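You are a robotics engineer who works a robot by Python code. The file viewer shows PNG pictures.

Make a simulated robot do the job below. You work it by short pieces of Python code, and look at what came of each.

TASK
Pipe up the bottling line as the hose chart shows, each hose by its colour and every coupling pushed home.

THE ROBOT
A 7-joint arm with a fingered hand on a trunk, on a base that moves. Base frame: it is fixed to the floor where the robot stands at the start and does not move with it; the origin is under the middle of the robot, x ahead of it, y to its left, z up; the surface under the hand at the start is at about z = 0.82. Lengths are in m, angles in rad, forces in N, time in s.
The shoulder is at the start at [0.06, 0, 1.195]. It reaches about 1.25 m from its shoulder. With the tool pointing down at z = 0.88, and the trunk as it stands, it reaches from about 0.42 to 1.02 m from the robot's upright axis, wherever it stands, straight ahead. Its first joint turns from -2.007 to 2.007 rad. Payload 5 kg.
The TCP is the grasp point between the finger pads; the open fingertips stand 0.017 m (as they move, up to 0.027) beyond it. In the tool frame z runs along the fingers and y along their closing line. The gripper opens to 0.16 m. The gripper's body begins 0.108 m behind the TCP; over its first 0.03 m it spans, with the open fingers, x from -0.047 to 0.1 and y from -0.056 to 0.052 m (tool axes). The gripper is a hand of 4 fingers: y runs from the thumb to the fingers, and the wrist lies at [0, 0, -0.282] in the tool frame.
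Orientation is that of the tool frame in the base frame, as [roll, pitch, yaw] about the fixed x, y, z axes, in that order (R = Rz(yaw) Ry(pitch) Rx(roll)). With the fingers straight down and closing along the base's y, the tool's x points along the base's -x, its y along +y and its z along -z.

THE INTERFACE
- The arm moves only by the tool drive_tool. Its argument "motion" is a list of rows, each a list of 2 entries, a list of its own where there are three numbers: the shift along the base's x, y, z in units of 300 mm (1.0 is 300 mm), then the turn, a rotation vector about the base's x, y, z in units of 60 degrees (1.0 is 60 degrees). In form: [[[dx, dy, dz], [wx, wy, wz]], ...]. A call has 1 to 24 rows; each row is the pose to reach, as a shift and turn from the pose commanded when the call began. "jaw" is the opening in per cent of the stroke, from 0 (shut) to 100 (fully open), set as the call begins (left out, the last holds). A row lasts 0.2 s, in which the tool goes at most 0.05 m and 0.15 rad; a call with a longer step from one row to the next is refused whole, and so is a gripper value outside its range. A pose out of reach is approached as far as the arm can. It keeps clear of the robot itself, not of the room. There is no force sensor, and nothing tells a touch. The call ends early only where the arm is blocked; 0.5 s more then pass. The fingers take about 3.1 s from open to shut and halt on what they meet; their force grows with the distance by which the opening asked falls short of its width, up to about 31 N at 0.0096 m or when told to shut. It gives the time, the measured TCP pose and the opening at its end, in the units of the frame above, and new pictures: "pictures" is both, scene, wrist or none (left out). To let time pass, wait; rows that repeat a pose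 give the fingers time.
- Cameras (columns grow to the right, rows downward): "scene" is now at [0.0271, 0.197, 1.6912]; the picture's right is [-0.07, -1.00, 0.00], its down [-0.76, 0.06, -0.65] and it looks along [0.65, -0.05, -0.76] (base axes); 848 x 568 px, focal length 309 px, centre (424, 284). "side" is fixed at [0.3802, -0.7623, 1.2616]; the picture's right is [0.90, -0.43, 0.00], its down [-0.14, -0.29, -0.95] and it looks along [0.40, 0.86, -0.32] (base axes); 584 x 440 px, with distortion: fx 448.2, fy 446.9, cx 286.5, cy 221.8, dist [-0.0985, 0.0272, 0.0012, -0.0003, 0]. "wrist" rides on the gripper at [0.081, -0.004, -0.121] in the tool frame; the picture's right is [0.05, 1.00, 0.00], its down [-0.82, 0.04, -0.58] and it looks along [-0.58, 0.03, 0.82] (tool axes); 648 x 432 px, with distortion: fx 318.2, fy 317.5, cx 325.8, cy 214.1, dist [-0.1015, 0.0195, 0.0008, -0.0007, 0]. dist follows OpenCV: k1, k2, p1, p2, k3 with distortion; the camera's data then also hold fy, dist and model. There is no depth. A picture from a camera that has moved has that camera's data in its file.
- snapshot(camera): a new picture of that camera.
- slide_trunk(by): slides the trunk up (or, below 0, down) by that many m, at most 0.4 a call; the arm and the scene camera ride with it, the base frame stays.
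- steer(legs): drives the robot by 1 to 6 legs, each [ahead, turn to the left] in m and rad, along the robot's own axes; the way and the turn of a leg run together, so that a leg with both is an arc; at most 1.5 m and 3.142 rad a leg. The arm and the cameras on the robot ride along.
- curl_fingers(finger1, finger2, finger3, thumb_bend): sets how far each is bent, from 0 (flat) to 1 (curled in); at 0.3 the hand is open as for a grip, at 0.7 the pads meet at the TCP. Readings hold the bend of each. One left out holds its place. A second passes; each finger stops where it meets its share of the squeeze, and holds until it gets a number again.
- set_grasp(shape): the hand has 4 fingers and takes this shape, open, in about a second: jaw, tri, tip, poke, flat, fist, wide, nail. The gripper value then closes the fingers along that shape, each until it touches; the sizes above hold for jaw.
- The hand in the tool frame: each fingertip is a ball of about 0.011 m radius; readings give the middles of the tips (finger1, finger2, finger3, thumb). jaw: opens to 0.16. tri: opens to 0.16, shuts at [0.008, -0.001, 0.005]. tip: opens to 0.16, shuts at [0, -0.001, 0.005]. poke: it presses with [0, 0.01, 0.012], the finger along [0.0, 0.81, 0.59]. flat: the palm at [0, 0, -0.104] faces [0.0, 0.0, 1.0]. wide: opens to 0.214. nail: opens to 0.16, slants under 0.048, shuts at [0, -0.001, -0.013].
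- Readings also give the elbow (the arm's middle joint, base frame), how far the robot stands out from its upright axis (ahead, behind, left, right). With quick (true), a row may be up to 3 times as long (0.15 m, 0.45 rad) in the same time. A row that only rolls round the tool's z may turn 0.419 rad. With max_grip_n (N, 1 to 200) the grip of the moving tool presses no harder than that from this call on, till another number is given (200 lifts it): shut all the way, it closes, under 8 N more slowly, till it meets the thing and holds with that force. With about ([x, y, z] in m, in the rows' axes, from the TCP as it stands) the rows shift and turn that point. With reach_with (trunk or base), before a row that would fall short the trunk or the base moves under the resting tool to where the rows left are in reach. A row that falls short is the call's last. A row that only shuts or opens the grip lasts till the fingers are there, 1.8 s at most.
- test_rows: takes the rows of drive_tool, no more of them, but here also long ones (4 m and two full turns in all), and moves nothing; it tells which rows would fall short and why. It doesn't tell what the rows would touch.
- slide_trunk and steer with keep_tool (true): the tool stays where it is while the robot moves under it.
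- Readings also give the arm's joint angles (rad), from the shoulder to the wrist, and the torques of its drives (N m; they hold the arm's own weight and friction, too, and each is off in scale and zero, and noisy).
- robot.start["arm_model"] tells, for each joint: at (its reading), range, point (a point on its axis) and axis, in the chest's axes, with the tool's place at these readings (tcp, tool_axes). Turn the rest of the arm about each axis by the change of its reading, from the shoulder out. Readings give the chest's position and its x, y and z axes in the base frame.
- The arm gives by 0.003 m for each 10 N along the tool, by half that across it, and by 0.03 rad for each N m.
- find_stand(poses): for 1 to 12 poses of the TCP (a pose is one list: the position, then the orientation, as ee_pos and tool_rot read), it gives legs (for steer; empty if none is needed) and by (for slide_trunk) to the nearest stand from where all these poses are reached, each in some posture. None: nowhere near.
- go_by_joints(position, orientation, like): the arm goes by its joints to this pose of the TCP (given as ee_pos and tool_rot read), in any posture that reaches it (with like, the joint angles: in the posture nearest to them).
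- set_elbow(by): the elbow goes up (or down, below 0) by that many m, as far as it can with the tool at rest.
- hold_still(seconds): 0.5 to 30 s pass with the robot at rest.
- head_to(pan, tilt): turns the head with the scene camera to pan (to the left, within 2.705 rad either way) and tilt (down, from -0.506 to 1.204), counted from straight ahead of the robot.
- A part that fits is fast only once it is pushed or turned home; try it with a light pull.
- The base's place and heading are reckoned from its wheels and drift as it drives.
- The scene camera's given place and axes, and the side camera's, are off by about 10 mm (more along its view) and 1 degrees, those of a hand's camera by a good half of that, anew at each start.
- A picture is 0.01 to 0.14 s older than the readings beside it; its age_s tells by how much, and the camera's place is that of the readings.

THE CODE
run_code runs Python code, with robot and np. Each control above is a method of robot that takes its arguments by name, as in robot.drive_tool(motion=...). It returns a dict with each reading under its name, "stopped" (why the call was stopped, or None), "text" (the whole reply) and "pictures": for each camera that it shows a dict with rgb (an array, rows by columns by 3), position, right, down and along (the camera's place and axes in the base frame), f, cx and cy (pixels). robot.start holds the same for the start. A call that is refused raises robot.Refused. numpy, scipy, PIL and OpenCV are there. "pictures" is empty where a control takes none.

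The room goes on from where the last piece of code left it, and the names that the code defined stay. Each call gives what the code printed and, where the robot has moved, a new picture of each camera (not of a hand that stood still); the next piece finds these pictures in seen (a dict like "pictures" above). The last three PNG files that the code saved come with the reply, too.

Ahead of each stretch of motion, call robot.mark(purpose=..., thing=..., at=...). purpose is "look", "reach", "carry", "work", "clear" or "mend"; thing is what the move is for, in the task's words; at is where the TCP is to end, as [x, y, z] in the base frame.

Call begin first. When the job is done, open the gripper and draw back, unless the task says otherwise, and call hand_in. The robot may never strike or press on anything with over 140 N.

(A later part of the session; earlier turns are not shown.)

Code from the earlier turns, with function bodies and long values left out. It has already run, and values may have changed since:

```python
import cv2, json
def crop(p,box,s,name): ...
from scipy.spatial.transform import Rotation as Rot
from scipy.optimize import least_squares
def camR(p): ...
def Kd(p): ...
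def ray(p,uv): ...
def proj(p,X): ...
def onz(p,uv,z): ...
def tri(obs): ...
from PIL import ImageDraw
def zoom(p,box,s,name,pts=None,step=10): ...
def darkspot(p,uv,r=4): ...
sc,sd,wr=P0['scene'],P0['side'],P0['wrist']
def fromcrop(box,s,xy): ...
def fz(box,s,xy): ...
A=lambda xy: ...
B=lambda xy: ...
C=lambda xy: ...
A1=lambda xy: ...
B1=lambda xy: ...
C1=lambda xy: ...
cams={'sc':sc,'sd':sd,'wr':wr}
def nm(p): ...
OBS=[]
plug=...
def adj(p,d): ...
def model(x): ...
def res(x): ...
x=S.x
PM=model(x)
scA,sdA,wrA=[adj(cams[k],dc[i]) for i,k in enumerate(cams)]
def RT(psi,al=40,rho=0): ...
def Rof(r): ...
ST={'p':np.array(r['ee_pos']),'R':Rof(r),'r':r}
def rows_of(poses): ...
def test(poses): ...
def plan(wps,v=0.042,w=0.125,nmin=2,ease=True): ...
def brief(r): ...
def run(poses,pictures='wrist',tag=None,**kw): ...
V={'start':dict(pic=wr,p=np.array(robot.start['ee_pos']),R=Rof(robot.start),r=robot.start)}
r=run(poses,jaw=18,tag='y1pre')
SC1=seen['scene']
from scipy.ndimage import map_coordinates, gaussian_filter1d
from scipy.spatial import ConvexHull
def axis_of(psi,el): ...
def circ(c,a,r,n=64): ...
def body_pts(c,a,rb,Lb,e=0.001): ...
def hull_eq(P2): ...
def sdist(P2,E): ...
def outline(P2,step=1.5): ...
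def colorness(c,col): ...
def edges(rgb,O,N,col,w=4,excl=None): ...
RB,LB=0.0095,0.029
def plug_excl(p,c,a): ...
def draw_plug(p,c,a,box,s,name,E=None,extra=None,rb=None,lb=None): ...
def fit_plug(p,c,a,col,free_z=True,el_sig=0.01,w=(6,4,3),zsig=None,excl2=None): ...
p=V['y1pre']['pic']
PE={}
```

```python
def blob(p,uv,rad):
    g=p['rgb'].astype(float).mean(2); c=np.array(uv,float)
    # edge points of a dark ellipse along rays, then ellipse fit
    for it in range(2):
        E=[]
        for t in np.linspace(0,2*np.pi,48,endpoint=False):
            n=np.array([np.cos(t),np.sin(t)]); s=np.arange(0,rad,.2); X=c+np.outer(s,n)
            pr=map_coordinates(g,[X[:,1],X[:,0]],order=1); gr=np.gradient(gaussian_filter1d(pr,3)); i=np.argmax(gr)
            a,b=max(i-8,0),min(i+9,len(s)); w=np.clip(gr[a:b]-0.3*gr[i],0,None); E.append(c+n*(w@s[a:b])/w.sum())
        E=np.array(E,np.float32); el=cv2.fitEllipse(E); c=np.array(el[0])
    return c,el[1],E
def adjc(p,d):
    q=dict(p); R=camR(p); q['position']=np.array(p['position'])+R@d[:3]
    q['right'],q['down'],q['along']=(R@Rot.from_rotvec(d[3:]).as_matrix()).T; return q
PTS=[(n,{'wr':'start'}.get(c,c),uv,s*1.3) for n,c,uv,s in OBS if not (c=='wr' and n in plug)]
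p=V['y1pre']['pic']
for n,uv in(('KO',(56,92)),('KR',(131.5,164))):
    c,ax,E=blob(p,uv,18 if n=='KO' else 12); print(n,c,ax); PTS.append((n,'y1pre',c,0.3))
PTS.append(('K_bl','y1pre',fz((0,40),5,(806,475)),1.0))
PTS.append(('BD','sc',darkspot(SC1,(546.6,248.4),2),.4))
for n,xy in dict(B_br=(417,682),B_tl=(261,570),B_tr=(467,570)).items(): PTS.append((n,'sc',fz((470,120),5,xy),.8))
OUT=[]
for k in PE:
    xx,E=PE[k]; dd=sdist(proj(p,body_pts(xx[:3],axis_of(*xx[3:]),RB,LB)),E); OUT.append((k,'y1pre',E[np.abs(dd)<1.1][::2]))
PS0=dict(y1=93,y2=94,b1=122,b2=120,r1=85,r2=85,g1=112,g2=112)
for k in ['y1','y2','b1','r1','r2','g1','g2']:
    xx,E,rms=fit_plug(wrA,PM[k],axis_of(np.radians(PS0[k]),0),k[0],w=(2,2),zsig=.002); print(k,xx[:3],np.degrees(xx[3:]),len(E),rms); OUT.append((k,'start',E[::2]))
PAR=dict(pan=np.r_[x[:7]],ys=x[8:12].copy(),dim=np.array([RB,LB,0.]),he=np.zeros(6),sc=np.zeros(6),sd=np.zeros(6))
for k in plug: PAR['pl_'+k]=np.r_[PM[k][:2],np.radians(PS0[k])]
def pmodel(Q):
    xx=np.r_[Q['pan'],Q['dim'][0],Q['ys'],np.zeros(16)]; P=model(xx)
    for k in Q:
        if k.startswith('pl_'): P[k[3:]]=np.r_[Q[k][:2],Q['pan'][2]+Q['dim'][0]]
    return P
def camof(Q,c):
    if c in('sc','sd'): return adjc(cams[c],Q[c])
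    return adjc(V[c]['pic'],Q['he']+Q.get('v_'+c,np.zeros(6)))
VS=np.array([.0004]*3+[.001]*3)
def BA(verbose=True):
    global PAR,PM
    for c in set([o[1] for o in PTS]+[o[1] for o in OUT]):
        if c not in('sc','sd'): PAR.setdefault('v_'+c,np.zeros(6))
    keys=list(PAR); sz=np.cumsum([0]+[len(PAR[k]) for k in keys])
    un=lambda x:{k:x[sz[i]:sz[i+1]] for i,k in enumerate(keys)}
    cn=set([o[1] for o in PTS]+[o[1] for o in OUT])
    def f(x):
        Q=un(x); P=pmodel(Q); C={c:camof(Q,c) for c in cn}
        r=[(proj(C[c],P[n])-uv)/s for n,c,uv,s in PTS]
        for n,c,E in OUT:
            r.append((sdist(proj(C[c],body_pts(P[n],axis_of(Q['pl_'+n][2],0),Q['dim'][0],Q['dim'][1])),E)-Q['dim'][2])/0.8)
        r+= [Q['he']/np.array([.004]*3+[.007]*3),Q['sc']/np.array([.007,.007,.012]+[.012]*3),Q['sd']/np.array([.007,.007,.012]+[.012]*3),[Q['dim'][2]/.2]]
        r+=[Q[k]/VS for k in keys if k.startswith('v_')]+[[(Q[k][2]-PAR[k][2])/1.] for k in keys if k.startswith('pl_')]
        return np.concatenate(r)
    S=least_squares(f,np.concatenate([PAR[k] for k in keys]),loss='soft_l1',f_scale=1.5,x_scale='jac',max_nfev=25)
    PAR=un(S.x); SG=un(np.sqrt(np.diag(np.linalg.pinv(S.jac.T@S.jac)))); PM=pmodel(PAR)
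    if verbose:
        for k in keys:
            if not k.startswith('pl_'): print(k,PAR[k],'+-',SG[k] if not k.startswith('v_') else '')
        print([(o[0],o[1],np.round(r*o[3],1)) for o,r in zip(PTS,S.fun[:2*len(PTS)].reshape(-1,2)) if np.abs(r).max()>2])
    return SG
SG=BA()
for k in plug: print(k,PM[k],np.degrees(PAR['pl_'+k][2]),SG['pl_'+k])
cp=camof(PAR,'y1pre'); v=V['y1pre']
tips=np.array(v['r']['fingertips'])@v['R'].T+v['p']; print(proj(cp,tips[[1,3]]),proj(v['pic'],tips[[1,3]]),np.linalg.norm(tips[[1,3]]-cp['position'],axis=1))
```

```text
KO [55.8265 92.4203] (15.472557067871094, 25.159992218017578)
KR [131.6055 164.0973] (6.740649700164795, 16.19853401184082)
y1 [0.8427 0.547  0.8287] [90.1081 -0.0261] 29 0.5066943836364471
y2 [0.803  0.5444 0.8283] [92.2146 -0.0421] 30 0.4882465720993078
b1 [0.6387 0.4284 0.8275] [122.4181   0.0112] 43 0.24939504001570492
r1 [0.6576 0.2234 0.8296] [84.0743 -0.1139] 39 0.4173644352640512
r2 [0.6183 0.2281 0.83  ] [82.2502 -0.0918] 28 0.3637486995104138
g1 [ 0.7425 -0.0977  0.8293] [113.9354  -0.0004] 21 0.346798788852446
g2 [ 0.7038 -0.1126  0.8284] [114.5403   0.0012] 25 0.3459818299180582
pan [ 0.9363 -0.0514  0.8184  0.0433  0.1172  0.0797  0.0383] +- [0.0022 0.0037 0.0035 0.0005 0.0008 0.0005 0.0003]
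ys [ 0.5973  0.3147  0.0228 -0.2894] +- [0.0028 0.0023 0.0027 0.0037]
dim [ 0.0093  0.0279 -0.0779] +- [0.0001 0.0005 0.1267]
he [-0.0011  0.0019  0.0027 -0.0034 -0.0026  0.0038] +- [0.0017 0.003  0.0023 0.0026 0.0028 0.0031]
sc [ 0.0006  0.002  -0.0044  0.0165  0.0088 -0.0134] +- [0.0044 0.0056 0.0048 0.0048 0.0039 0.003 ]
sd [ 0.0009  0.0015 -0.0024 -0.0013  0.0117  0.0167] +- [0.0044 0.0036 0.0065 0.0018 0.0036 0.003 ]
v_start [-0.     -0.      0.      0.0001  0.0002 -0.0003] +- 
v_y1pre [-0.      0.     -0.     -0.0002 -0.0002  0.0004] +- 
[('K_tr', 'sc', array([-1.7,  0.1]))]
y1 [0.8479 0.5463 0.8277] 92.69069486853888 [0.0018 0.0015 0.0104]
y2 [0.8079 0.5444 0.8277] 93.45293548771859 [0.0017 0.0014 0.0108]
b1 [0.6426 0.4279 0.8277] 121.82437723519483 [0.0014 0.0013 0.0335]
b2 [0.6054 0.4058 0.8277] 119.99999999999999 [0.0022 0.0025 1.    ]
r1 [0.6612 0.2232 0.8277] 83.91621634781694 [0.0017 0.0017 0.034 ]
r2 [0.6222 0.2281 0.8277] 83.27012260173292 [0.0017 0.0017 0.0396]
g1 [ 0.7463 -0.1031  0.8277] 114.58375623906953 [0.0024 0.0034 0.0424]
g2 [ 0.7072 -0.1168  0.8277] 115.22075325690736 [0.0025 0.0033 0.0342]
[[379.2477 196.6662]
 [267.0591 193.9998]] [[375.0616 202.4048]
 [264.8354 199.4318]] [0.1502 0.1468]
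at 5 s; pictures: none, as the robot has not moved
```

```python
def cfit(P):
    P=np.array(P); S=least_squares(lambda x:np.linalg.norm(P-x[:2],axis=1)-x[2],np.r_[P.mean(0),20]); return S.x
th=cfit([fz((164,100),4,q) for q in [(365,245),(410,241),(445,255),(480,285),(505,325),(515,360),(508,400),(480,440)]])
fi=cfit([fz((164,100),4,q) for q in [(875,275),(830,285),(795,315),(772,360),(780,405),(810,440)]])
print(th,fi)
HE_R=np.mean([V[k]['R'].T@camR(V[k]['pic']) for k in V],0); HE_p=np.mean([V[k]['R'].T@(V[k]['pic']['position']-V[k]['p']) for k in V],0)
def toolcam(Q=None,pic=None):
    q=dict(pic or wr); q['position']=HE_p; q['right'],q['down'],q['along']=HE_R.T; return adjc(q,(Q or PAR)['he'])
FT=[(np.array([0.0001,0.0246,0.0065]),fi[:2]),(np.array([0.0003,-0.0271,0.004]),th[:2])]
import inspect
def BA(verbose=True):
    global PAR,PM
    cn=set([o[1] for o in PTS]+[o[1] for o in OUT])
    for c in cn:
        if c not in('sc','sd'): PAR.setdefault('v_'+c,np.zeros(6))
    keys=list(PAR); sz=np.cumsum([0]+[len(PAR[k]) for k in keys])
    un=lambda x:{k:x[sz[i]:sz[i+1]] for i,k in enumerate(keys)}
    def f(x):
        Q=un(x); P=pmodel(Q); C={c:camof(Q,c) for c in cn}
        r=[(proj(C[c],P[n])-uv)/s for n,c,uv,s in PTS]
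        for n,c,E in OUT:
            r.append((sdist(proj(C[c],body_pts(P[n],axis_of(Q['pl_'+n][2],0),Q['dim'][0],Q['dim'][1])),E)-Q['dim'][2])/0.8)
        tc=toolcam(Q); r+=[(proj(tc,X)-uv)/2.5 for X,uv in FT]
        r+= [Q['he']/np.array([.004]*3+[.007]*3),Q['sc']/np.array([.007,.007,.012]+[.012]*3),Q['sd']/np.array([.007,.007,.012]+[.012]*3),[Q['dim'][2]/.2]]
        r+=[Q[k]/VS for k in keys if k.startswith('v_')]+[[(Q[k][2]-PAR[k][2])/1.] for k in keys if k.startswith('pl_')]
        return np.concatenate(r)
    S=least_squares(f,np.concatenate([PAR[k] for k in keys]),loss='soft_l1',f_scale=1.5,x_scale='jac',max_nfev=20)
    PAR=un(S.x); SG=un(np.sqrt(np.diag(np.linalg.pinv(S.jac.T@S.jac)))); PM=pmodel(PAR)
    if verbose:
        for k in keys:
            if not k.startswith('pl_'): print(k,PAR[k],'+-',SG[k] if not k.startswith('v_') else '')
        print([(o[0],o[1],np.round(r*o[3],1)) for o,r in zip(PTS,S.fun[:2*len(PTS)].reshape(-1,2)) if np.abs(r).max()>2])
    return SG
SG=BA()
for k in ('y1','y2'): print(k,PM[k],np.degrees(PAR['pl_'+k][2]),SG['pl_'+k])
tc=toolcam()
for nme,uv,xx in (('f dip near',(433.5,195),0.011),('f pip near',(510,261),0.012),('t ip near',(226,188),.014),('t mp',(118,240),.018)):
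    o,v=ray(tc,uv); print(nme,o+v*(xx-o[0])/v[0])
print([proj(tc,X)-uv for X,uv in FT])
```

```text
[261.456 189.988  30.032] [380.2366 191.7425  23.1882]
pan [ 0.9366 -0.0491  0.8203  0.0432  0.1168  0.0794  0.0381] +- [0.0019 0.0033 0.0012 0.0005 0.0007 0.0005 0.0003]
ys [ 0.5955  0.3139  0.0232 -0.288 ] +- [0.0024 0.0022 0.0026 0.0035]
dim [ 0.0092  0.0278 -0.0602] +- [0.0001 0.0005 0.1254]
he [-0.0004  0.0036  0.0032 -0.0021 -0.0016  0.002 ] +- [0.001  0.0009 0.0014 0.0023 0.0028 0.0028]
sc [ 0.0005  0.0012 -0.0012  0.0173  0.0074 -0.0151] +- [0.0043 0.0054 0.0041 0.0045 0.0038 0.0027]
sd [ 0.0024 -0.0003  0.0024 -0.0012  0.0099  0.0155] +- [0.0042 0.0023 0.0056 0.0017 0.0033 0.0029]
v_start [ 0.     -0.0001 -0.      0.0003  0.0002 -0.0004] +- 
v_y1pre [-0.0001  0.     -0.     -0.0002 -0.0003  0.0004] +- 
[('K_tr', 'sc', array([-1.7,  0.1]))]
y1 [0.8473 0.5464 0.8295] 92.76247646882632 [0.001  0.0011 0.0104]
y2 [0.8075 0.5443 0.8295] 93.51691360481826 [0.0009 0.001  0.0108]
f dip near [ 0.011   0.0435 -0.0114]
f pip near [ 0.012   0.0571 -0.0505]
t ip near [ 0.014  -0.0378 -0.0178]
t mp [ 0.018  -0.0588 -0.0544]
[array([-2.4462,  0.895 ]), array([4.0985, 0.3423])]
at 5 s; pictures: none, as the robot has not moved
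```

```python
RB,LB=PAR['dim'][:2]; ZT=PAR['pan'][2]
def curpose(tag):
    pic=V[tag]['pic']; Rc=camR(pic)@HE_R.T; u,s,vt=np.linalg.svd(Rc); Rc=u@vt
    return pic['position']-Rc@HE_p,Rc
def comp(tag):
    # offset between where the arm stands and what was commanded
    pc,Rc=curpose(tag); return pc-ST['p'],Rc@ST['R'].T
def lat(psi): return np.array([-np.sin(np.radians(psi)),np.cos(np.radians(psi)),0])
def fwd(psi): return np.array([np.cos(np.radians(psi)),np.sin(np.radians(psi)),0])
UP=np.array([0,0,1.])
dp,dR=comp('y1pre'); print(dp)
psi=92.8; g=PM['y1']-0.010*fwd(psi); g[2]=ZT+0.0177
Rg=RT(psi,40,1.5)
W0=g-0.0016*lat(psi)+0.025*UP; W1=g-0.0016*lat(psi)+0.0075*UP; W2=g-0.0092*lat(psi)
poses=[((ST['p']+W0-dp)/2,Rg),(W0-dp,Rg),((W0+W1)/2-dp-.002*UP,Rg),(W1-dp,Rg),((W1+W2)/2-dp,Rg),(W2-dp,Rg)]
robot.mark(purpose="reach",thing="yellow hose coupling",at=list(map(float,W2)))
r=run(poses,jaw=15,tag='y1g'); print(W2,curpose('y1g')[0])
zoom(V['y1g']['pic'],(220,100,460,290),6,'a.png')
```

```text
[ 0.0024 -0.0001 -0.0011]
t 6.2 stopped None pos [0.8542, 0.5366, 0.8393] err mm [-0.4 -0.3  0.2] rot err deg [ 0.3  -0.06 -0.29] grip 0.024
  q [-0.056, 1.447, 0.909, 0.949, -0.293, 0.754, -2.798] tau [-4.61, -47.27, 13.03, -6.26, 0.55, -0.55, -0.15] 
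  tips [[0.0305, 0.1251, -0.0147], [0.0004, 0.0219, 0.0064], [-0.0297, 0.1248, -0.0154], [0.0003, -0.0238, 0.0038]] chest [0.001, 0.0016, 1.1954] elbow [0.556, 0.0616, 1.2296]
[0.8569 0.5368 0.838 ] [0.8555 0.536  0.8395]
at 6 s; pictures: scene, wrist, side, a.png
```

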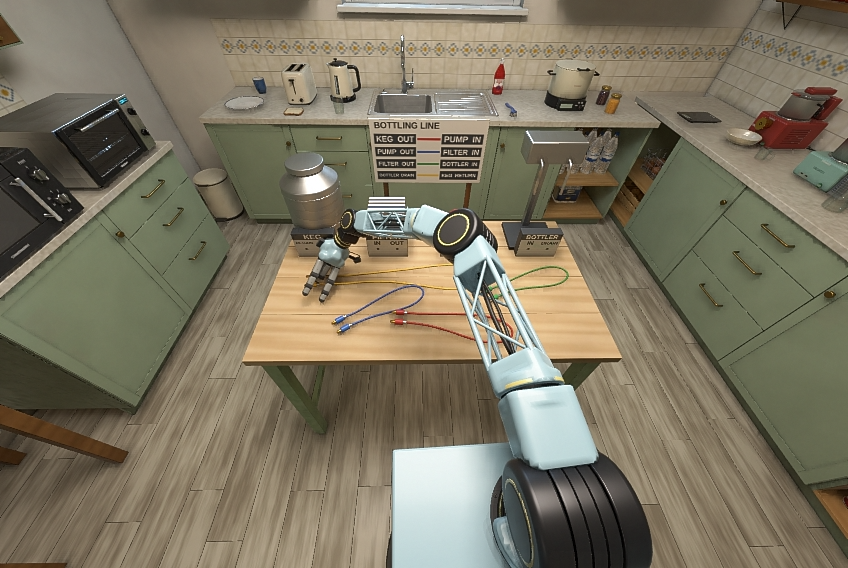

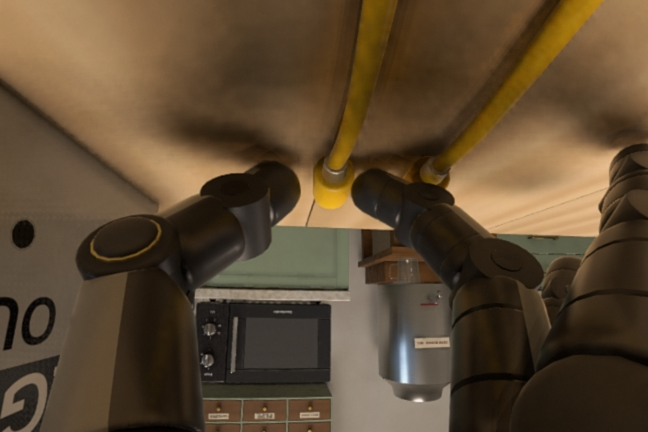

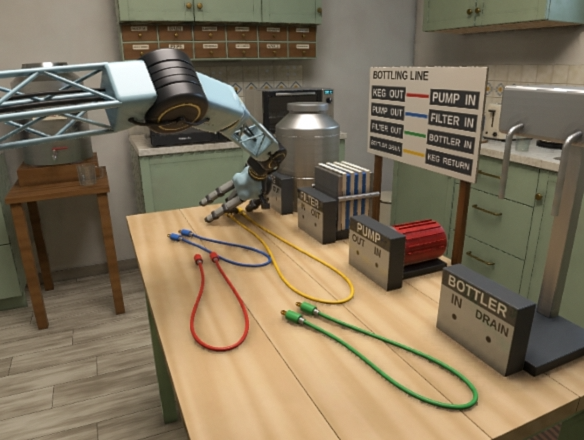

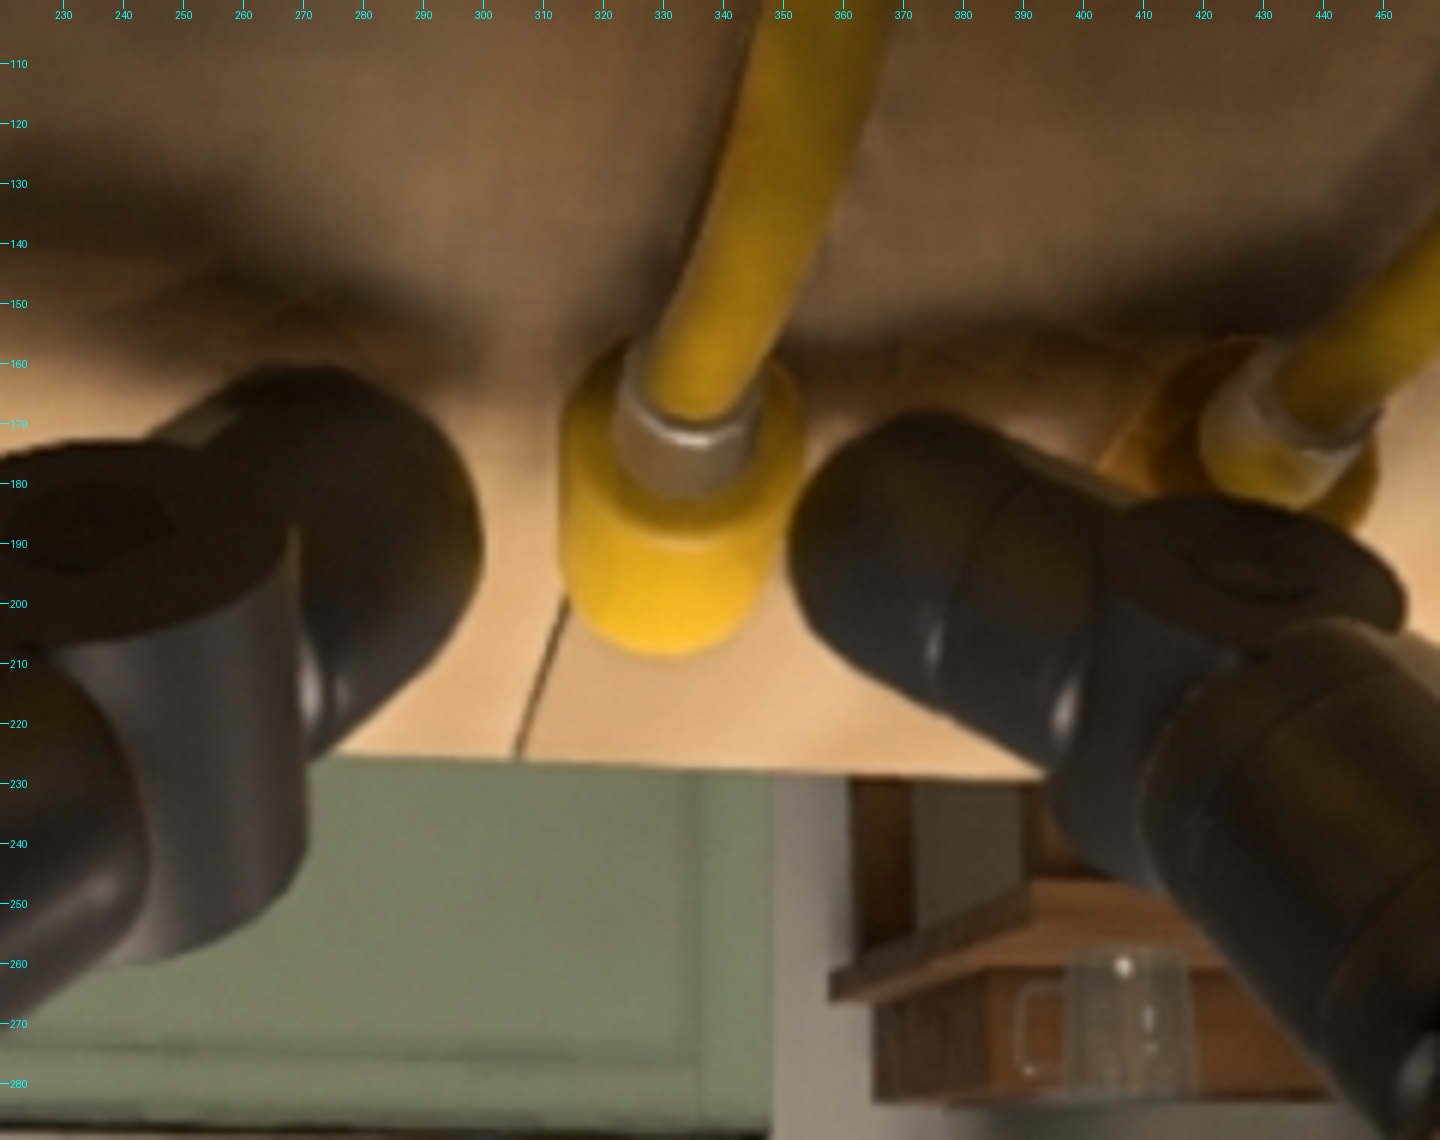

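```python
def wc(tag): return camof(PAR,tag)
cp=wc('y1g')
xx,E,rms=fit_plug(cp,PM['y1']-0.005*lat(psi),axis_of(np.radians(92),0),'y',zsig=.001,w=(8,5,3)); print(xx[:3],np.degrees(xx[3:]),len(E),rms)
draw_plug(cp,xx[:3],axis_of(*xx[3:]),(280,140,400,230),9,'a.png',E)
pc,Rc=curpose('y1g'); tips=np.array(r['fingertips'])@Rc.T+pc
print((tips-xx[:3])@np.stack([fwd(psi),lat(psi),UP],1)*1e3, tips[:,2]-ZT)
c,ax,_=blob(V['y1g']['pic'],(23,235),20); print(c,ax,proj(cp,PM['KO']))
```

```text
[0.8517 0.5444 0.8292] [92.311  -0.3226] 67 0.3151006300686872
[[-41.0352 121.9761   5.003 ]
 [ -4.6873  18.6332   5.7392]
 [  4.4933 120.5792  44.3709]
 [ -6.4048 -27.0995   6.6501]] [0.0139 0.0146 0.0532 0.0155]
[ 22.7465 233.6386] (22.006145477294922, 28.263490676879883) [ 27.4205 233.4386]
at 6 s; pictures: a.png
```

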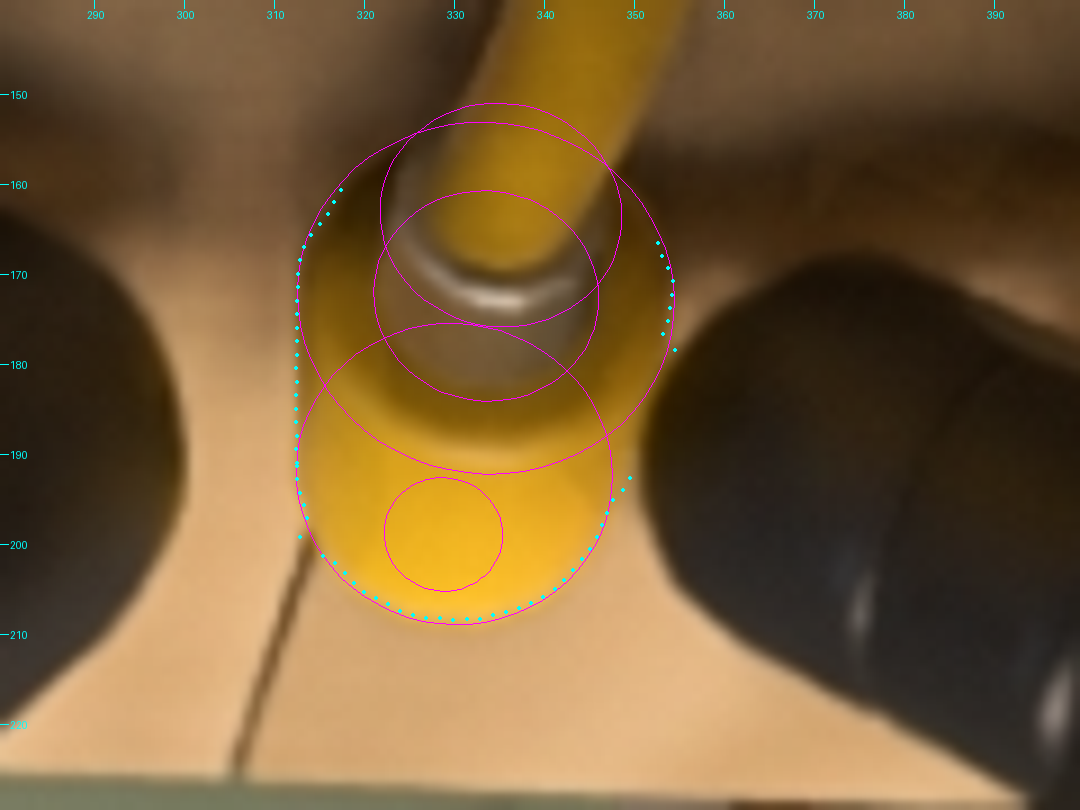

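```python
pg=ST['p']-0.0022*UP+0.001*lat(psi)-0.0007*fwd(psi)
r=run([(pg,Rg)],pictures=None)
r=run([(pg,Rg)],jaw=0,tag='y1c')
cp=wc('y1c')
xx,E,rms=fit_plug(cp,xx[:3]-0.003*lat(psi),axis_of(np.radians(92),0),'y',zsig=.001,el_sig=.05,w=(8,5,3)); print(xx[:3],np.degrees(xx[3:]),len(E),rms)
draw_plug(cp,xx[:3],axis_of(*xx[3:]),(270,140,390,230),9,'a.png',E)
pc,Rc=curpose('y1c'); tips=np.array(r['fingertips'])@Rc.T+pc
print((tips-xx[:3])@np.stack([fwd(psi),lat(psi),UP],1)*1e3, tips[:,2]-ZT, r['bend'])
```

```text
t 6.7 stopped None pos [0.8537, 0.5366, 0.8391] err mm [0.1 0.4 2.2] rot err deg [ 0.36 -0.32 -0.29] grip 0.024
  q [-0.054, 1.445, 0.908, 0.956, -0.295, 0.744, -2.8] tau [-4.5, -43.26, 11.29, -4.73, 0.07, -0.02, -0.27] 
  tips [[0.0305, 0.1251, -0.0147], [0.0004, 0.0219, 0.0064], [-0.0297, 0.1248, -0.0154], [0.0003, -0.0238, 0.0038]] chest [0.0007, 0.0013, 1.1955] elbow [0.5584, 0.0587, 1.2284]
t 8.2 stopped None pos [0.8541, 0.5355, 0.8394] err mm [ 0.5 -0.7  2.5] rot err deg [ 0.18  0.11 -0.38] grip 0.0128
  q [-0.056, 1.447, 0.908, 0.949, -0.293, 0.754, -2.796] tau [-4.07, -42.73, 10.77, -5.33, 0.07, -0.27, -0.36] 
  tips [[0.0293, 0.1166, -0.0077], [0.0003, 0.0145, 0.006], [-0.0302, 0.1122, -0.0056], [0.0002, -0.019, 0.0029]] chest [0.0008, 0.0014, 1.1953] elbow [0.5565, 0.064, 1.2324]
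[0.8554 0.5494 0.8274] [89.3299  4.5704] 63 1.8966964108636393
[[-41.2857 118.231    2.699 ]
 [-10.8059  15.786    8.093 ]
 [  5.4515 112.56    39.4073]
 [-12.8982 -17.7595   9.5748]] [0.0098 0.0152 0.0465 0.0167] [0.09, 0.69, 0.13, 0.66]
at 8 s; pictures: scene, wrist, side, a.png
```

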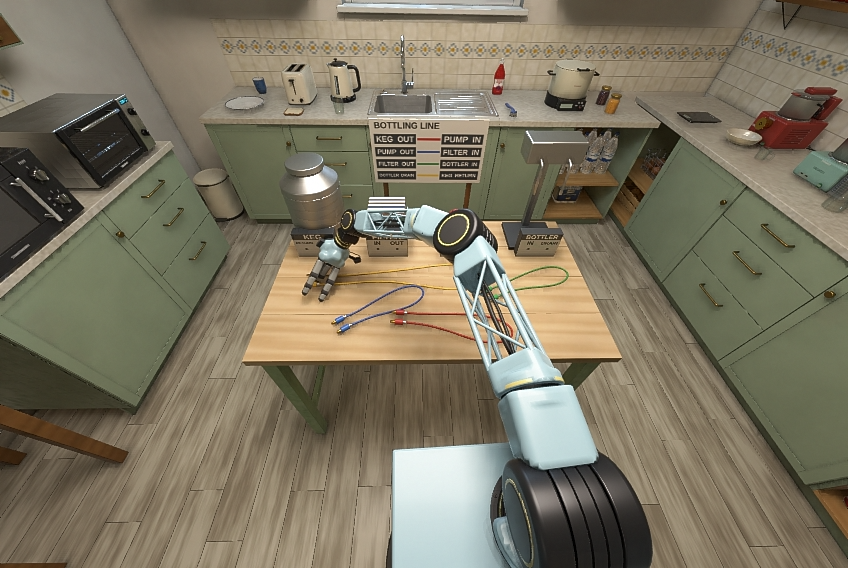

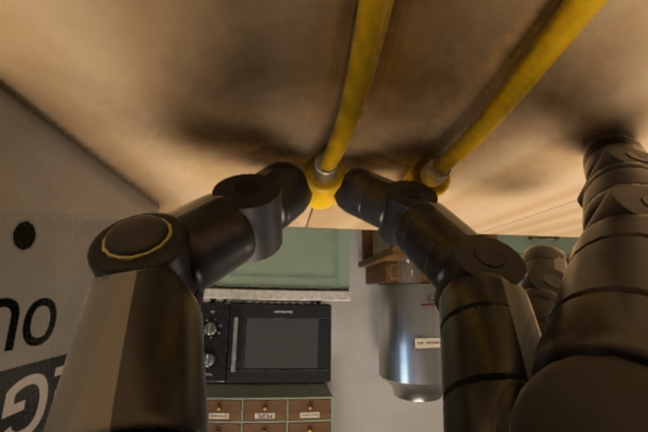

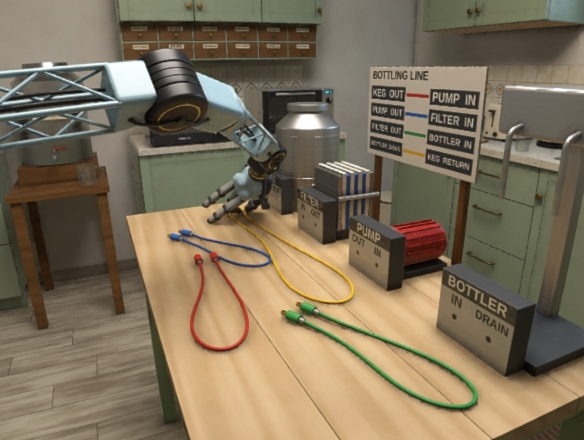

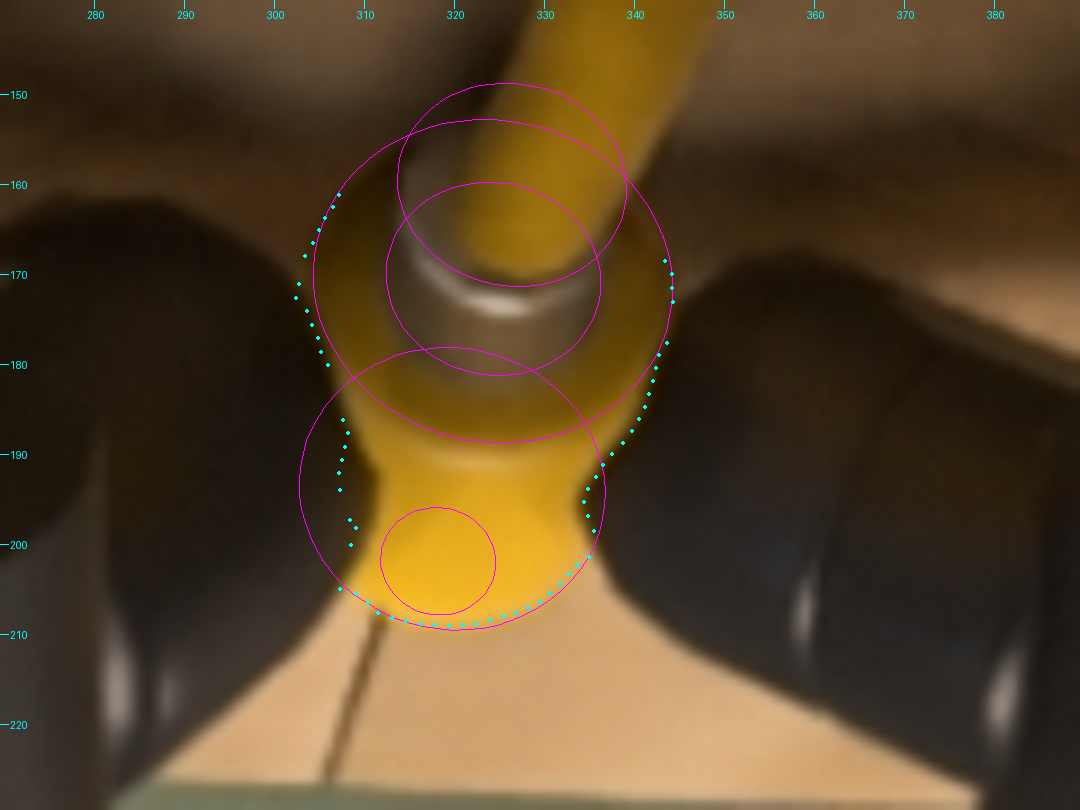

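```python
robot.mark(purpose="mend",thing="yellow hose coupling",at=[0.860,0.536,0.836])
pg2=ST['p']-0.006*lat(psi); pg2[2]=ZT+0.0160
r=run([(ST['p']+.001*UP-0.002*lat(psi),Rg),(pg2+.002*UP,Rg),(pg2,Rg)],jaw=15,tag='y1g2')
cp=wc('y1g2')
xx,E,rms=fit_plug(cp,np.r_[0.857,0.545,ZT+RB],axis_of(np.radians(92),0),'y',zsig=.001,w=(8,5,3)); print(xx[:3],np.degrees(xx[3:]),len(E),rms)
draw_plug(cp,xx[:3],axis_of(*xx[3:]),(260,130,460,240),7,'a.png',E)
pc,Rc=curpose('y1g2'); tips=np.array(r['fingertips'])@Rc.T+pc
print((tips-xx[:3])@np.stack([fwd(psi),lat(psi),UP],1)*1e3, tips[:,2]-ZT, r['bend'])
```

```text
t 9.3 stopped None pos [0.8594, 0.5368, 0.8384] err mm [-0.2  0.3  2.1] rot err deg [ 0.18  0.11 -0.38] grip 0.0225
  q [-0.063, 1.457, 0.909, 0.92, -0.293, 0.773, -2.803] tau [-2.69, -44.7, 10.31, -5.56, -0.01, -0.77, -0.17] 
  tips [[0.0297, 0.1169, -0.0083], [-0.0001, 0.018, 0.0053], [-0.0295, 0.1111, -0.0041], [0.0008, -0.0217, 0.0027]] chest [0.0007, 0.0014, 1.1954] elbow [0.5548, 0.0648, 1.2255]
[0.8609 0.5435 0.8298] [88.5161 -0.9459] 71 0.6530819138830625
[[-35.784  117.8868  -0.2116]
 [ -4.5518  18.68     5.852 ]
 [ 12.1049 110.9528  34.6378]
 [ -7.0394 -21.0364   6.1329]] [0.0093 0.0153 0.0441 0.0156] [0.09, 0.66, 0.13, 0.64]
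at 9 s; pictures: scene, wrist, side, a.png
```

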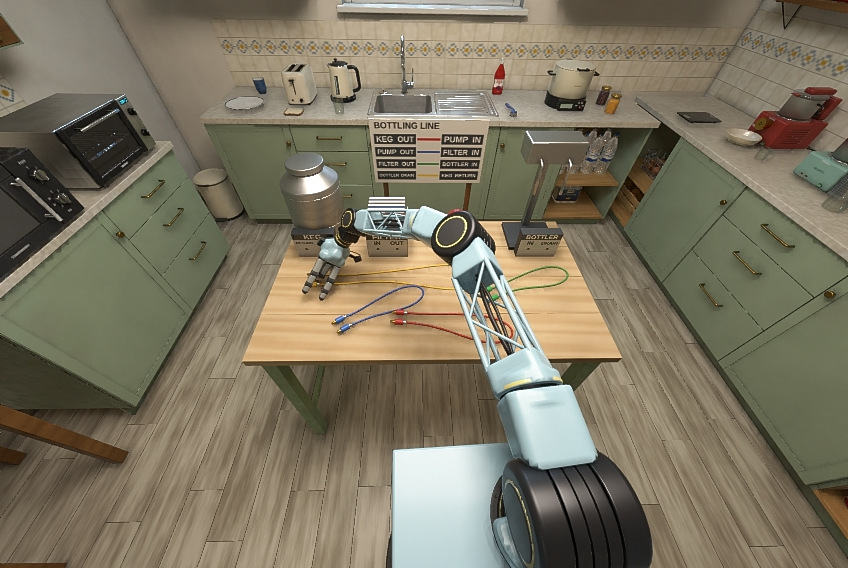

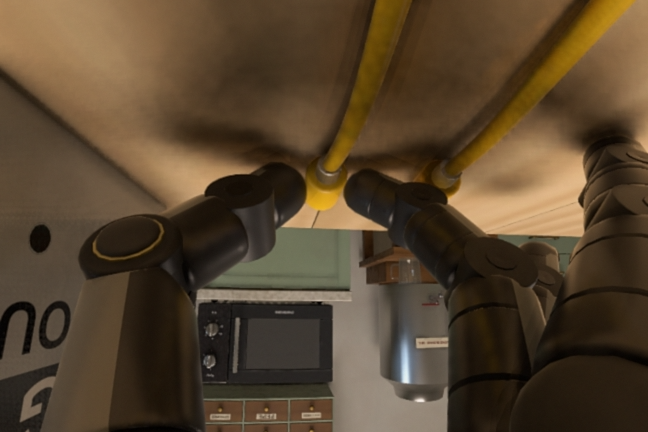

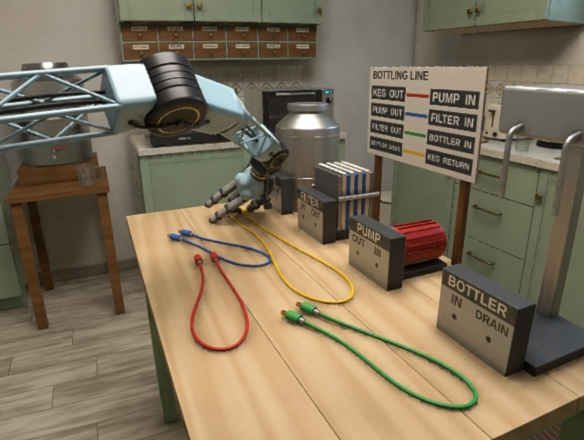

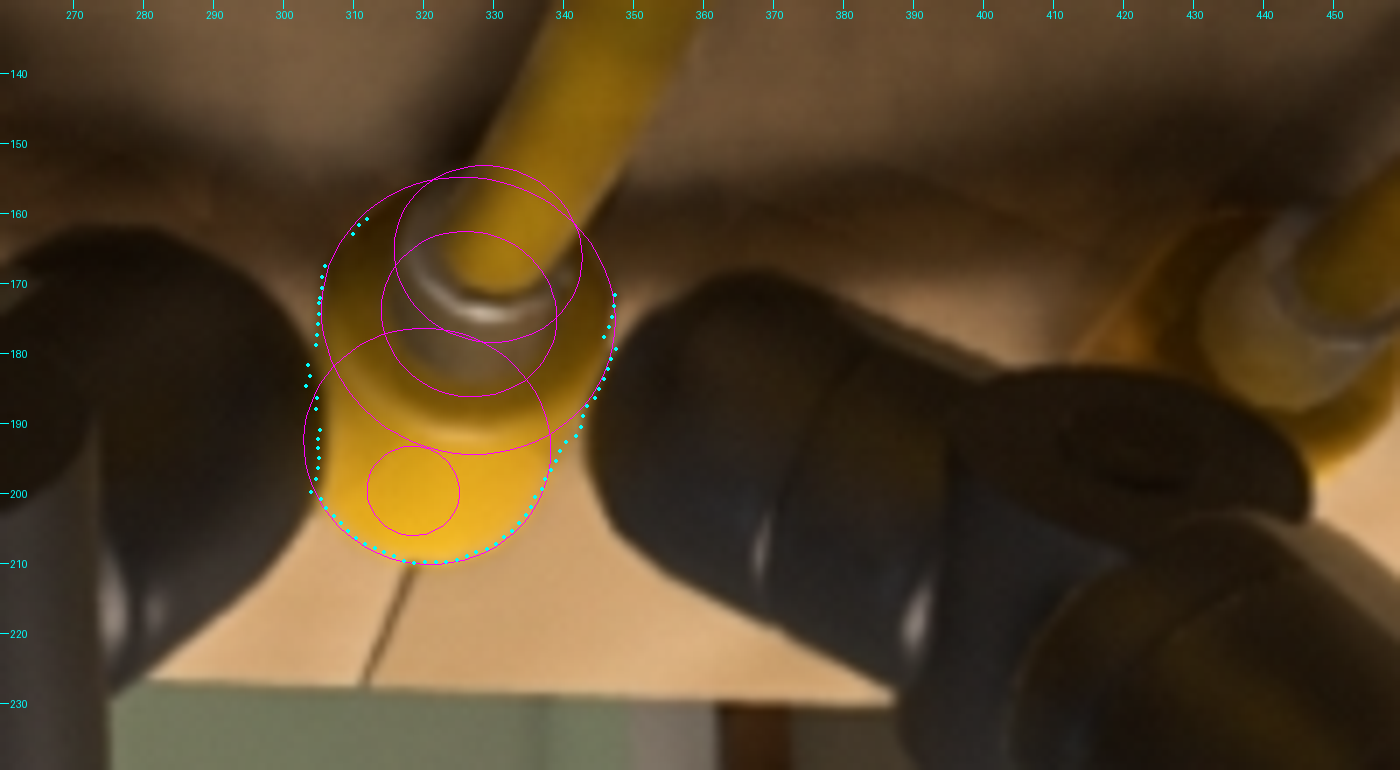

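```python
r=robot.curl_fingers(finger1=0,finger3=0); print(r['text'])
def grab(tag,r):
    pic=robot.snapshot(camera='wrist')['pictures']['wrist']; V[tag]=dict(pic=pic,p=np.array(r['ee_pos']),R=Rof(r),r=r); ST['r']=r
grab('y1g3',r); cp=wc('y1g3')
xx,E,rms=fit_plug(cp,np.r_[0.860,0.544,ZT+RB],axis_of(np.radians(90),0),'y',zsig=.001,w=(8,5,3)); print(xx[:3],np.degrees(xx[3:]),len(E),rms)
draw_plug(cp,xx[:3],axis_of(*xx[3:]),(260,130,460,240),7,'a.png',E)
pc,Rc=curpose('y1g3'); tips=np.array(r['fingertips'])@Rc.T+pc
print((tips-xx[:3])@np.stack([fwd(psi),lat(psi),UP],1)*1e3, tips[:,2]-ZT, r['bend'])
```

```text
t: 10.3
ee_pos: [0.8599, 0.5359, 0.8384]
tool_rot: [3.116, 0.702, -1.54]
grip_width: 0.1374
shape: fingers
bend: [0.0, 0.66, 0.0, 0.64]
fingertips: [[0.0298, 0.1264, -0.0157], [-0.0001, 0.018, 0.0053], [-0.0307, 0.1257, -0.0155], [0.0001, -0.0222, 0.0018]]
joint angles: [-0.059, 1.456, 0.911, 0.927, -0.295, 0.763, -2.808]
joint torques: [-3.27, -45.19, 10.08, -5.84, 0.33, 0.08, 0.0]
elbow: [0.5546, 0.0649, 1.2254]
trunk travel left (down, up): [-0.55, 0.44]
robot x, y, heading: [-0.0019, -0.0026, -0.002]
stands out: [0.941, 0.31, 0.56, 0.35]
chest position: [0.0009, 0.0015, 1.1953]
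chest axes: [[1.0, -0.0001, 0.0002], [0.0001, 1.0, 0.0], [-0.0002, 0.0, 1.0]]
head pan, tilt: [-0.073, 0.864]
[0.8607 0.545  0.8288] [88.1802 -0.8706] 69 0.394569159977264
[[-40.085  127.2323   3.8009]
 [ -3.9916  18.692    5.1608]
 [  6.172  125.6986  42.7716]
 [ -6.5168 -21.5409   6.9685]] [0.0123 0.0136 0.0512 0.0154] [0.0, 0.66, 0.0, 0.64]
at 10 s; pictures: scene, wrist, side, a.png
```

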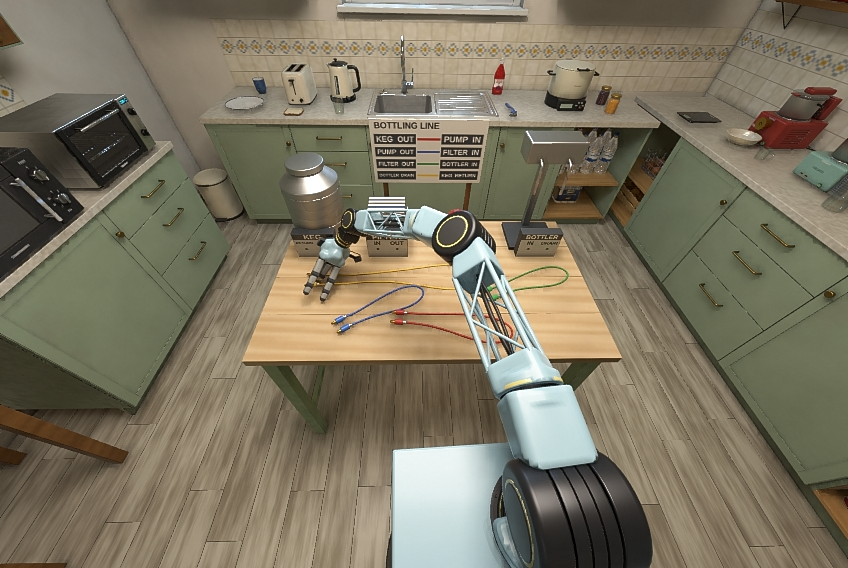

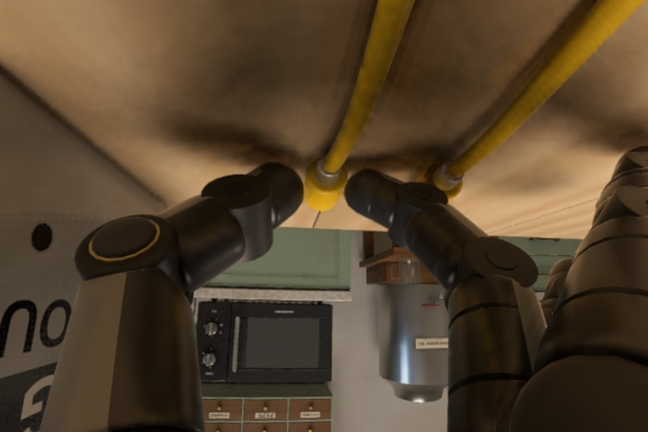

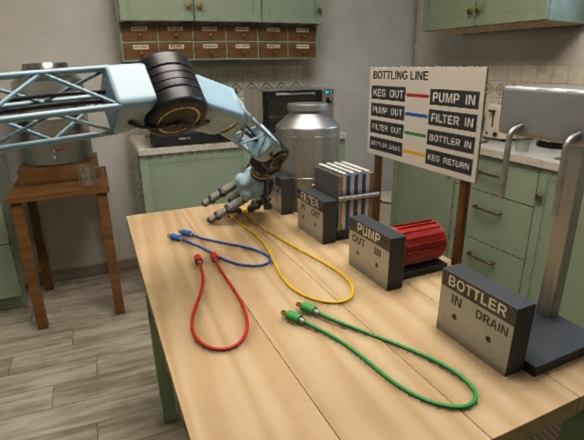

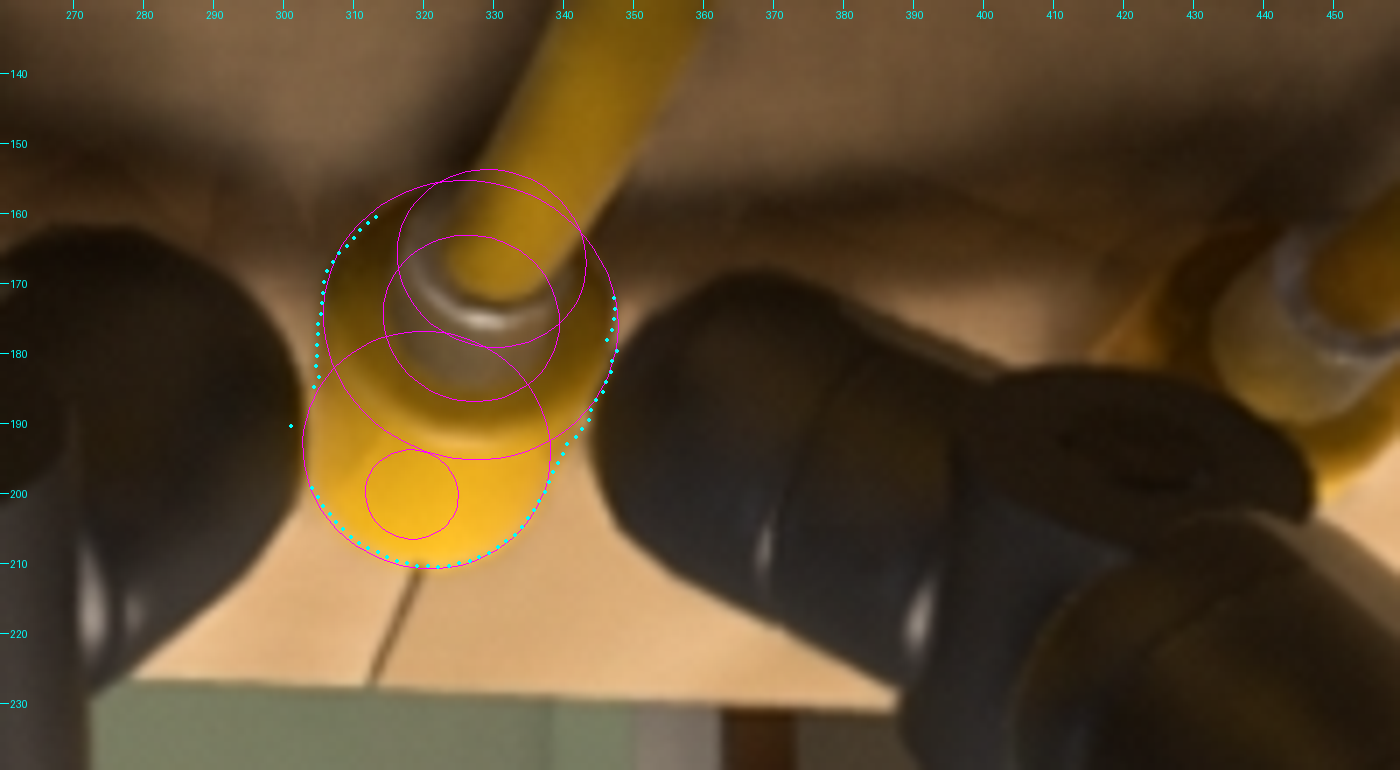

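```python
robot.mark(purpose="reach",thing="yellow hose coupling",at=[0.860,0.536,0.838])
r=robot.curl_fingers(finger1=0,finger2=0.8,finger3=0,thumb_bend=0.8); brief(r); print(r['bend'])
grab('y1c2',r)
zoom(V['y1c2']['pic'],(260,130,400,240),9,'a.png')
```

```text
t 11.2 stopped None pos [0.8617, 0.5343, 0.8388] err mm [ 2.1 -2.2  2.5] rot err deg [ 0.31 -0.41 -0.25] grip 0.1337
  q [-0.059, 1.454, 0.911, 0.927, -0.295, 0.761, -2.806] tau [-5.75, -43.2, 10.0, -4.1, 0.19, 0.66, -0.11] 
  tips [[0.0298, 0.1264, -0.0157], [-0.0001, 0.0147, 0.0036], [-0.0307, 0.1257, -0.0155], [0.0005, -0.0182, 0.0032]] chest [0.0009, 0.0013, 1.1954] elbow [0.5582, 0.0637, 1.2278]
[0.0, 0.69, 0.0, 0.67]
at 11 s; pictures: scene, wrist, side, a.png
```

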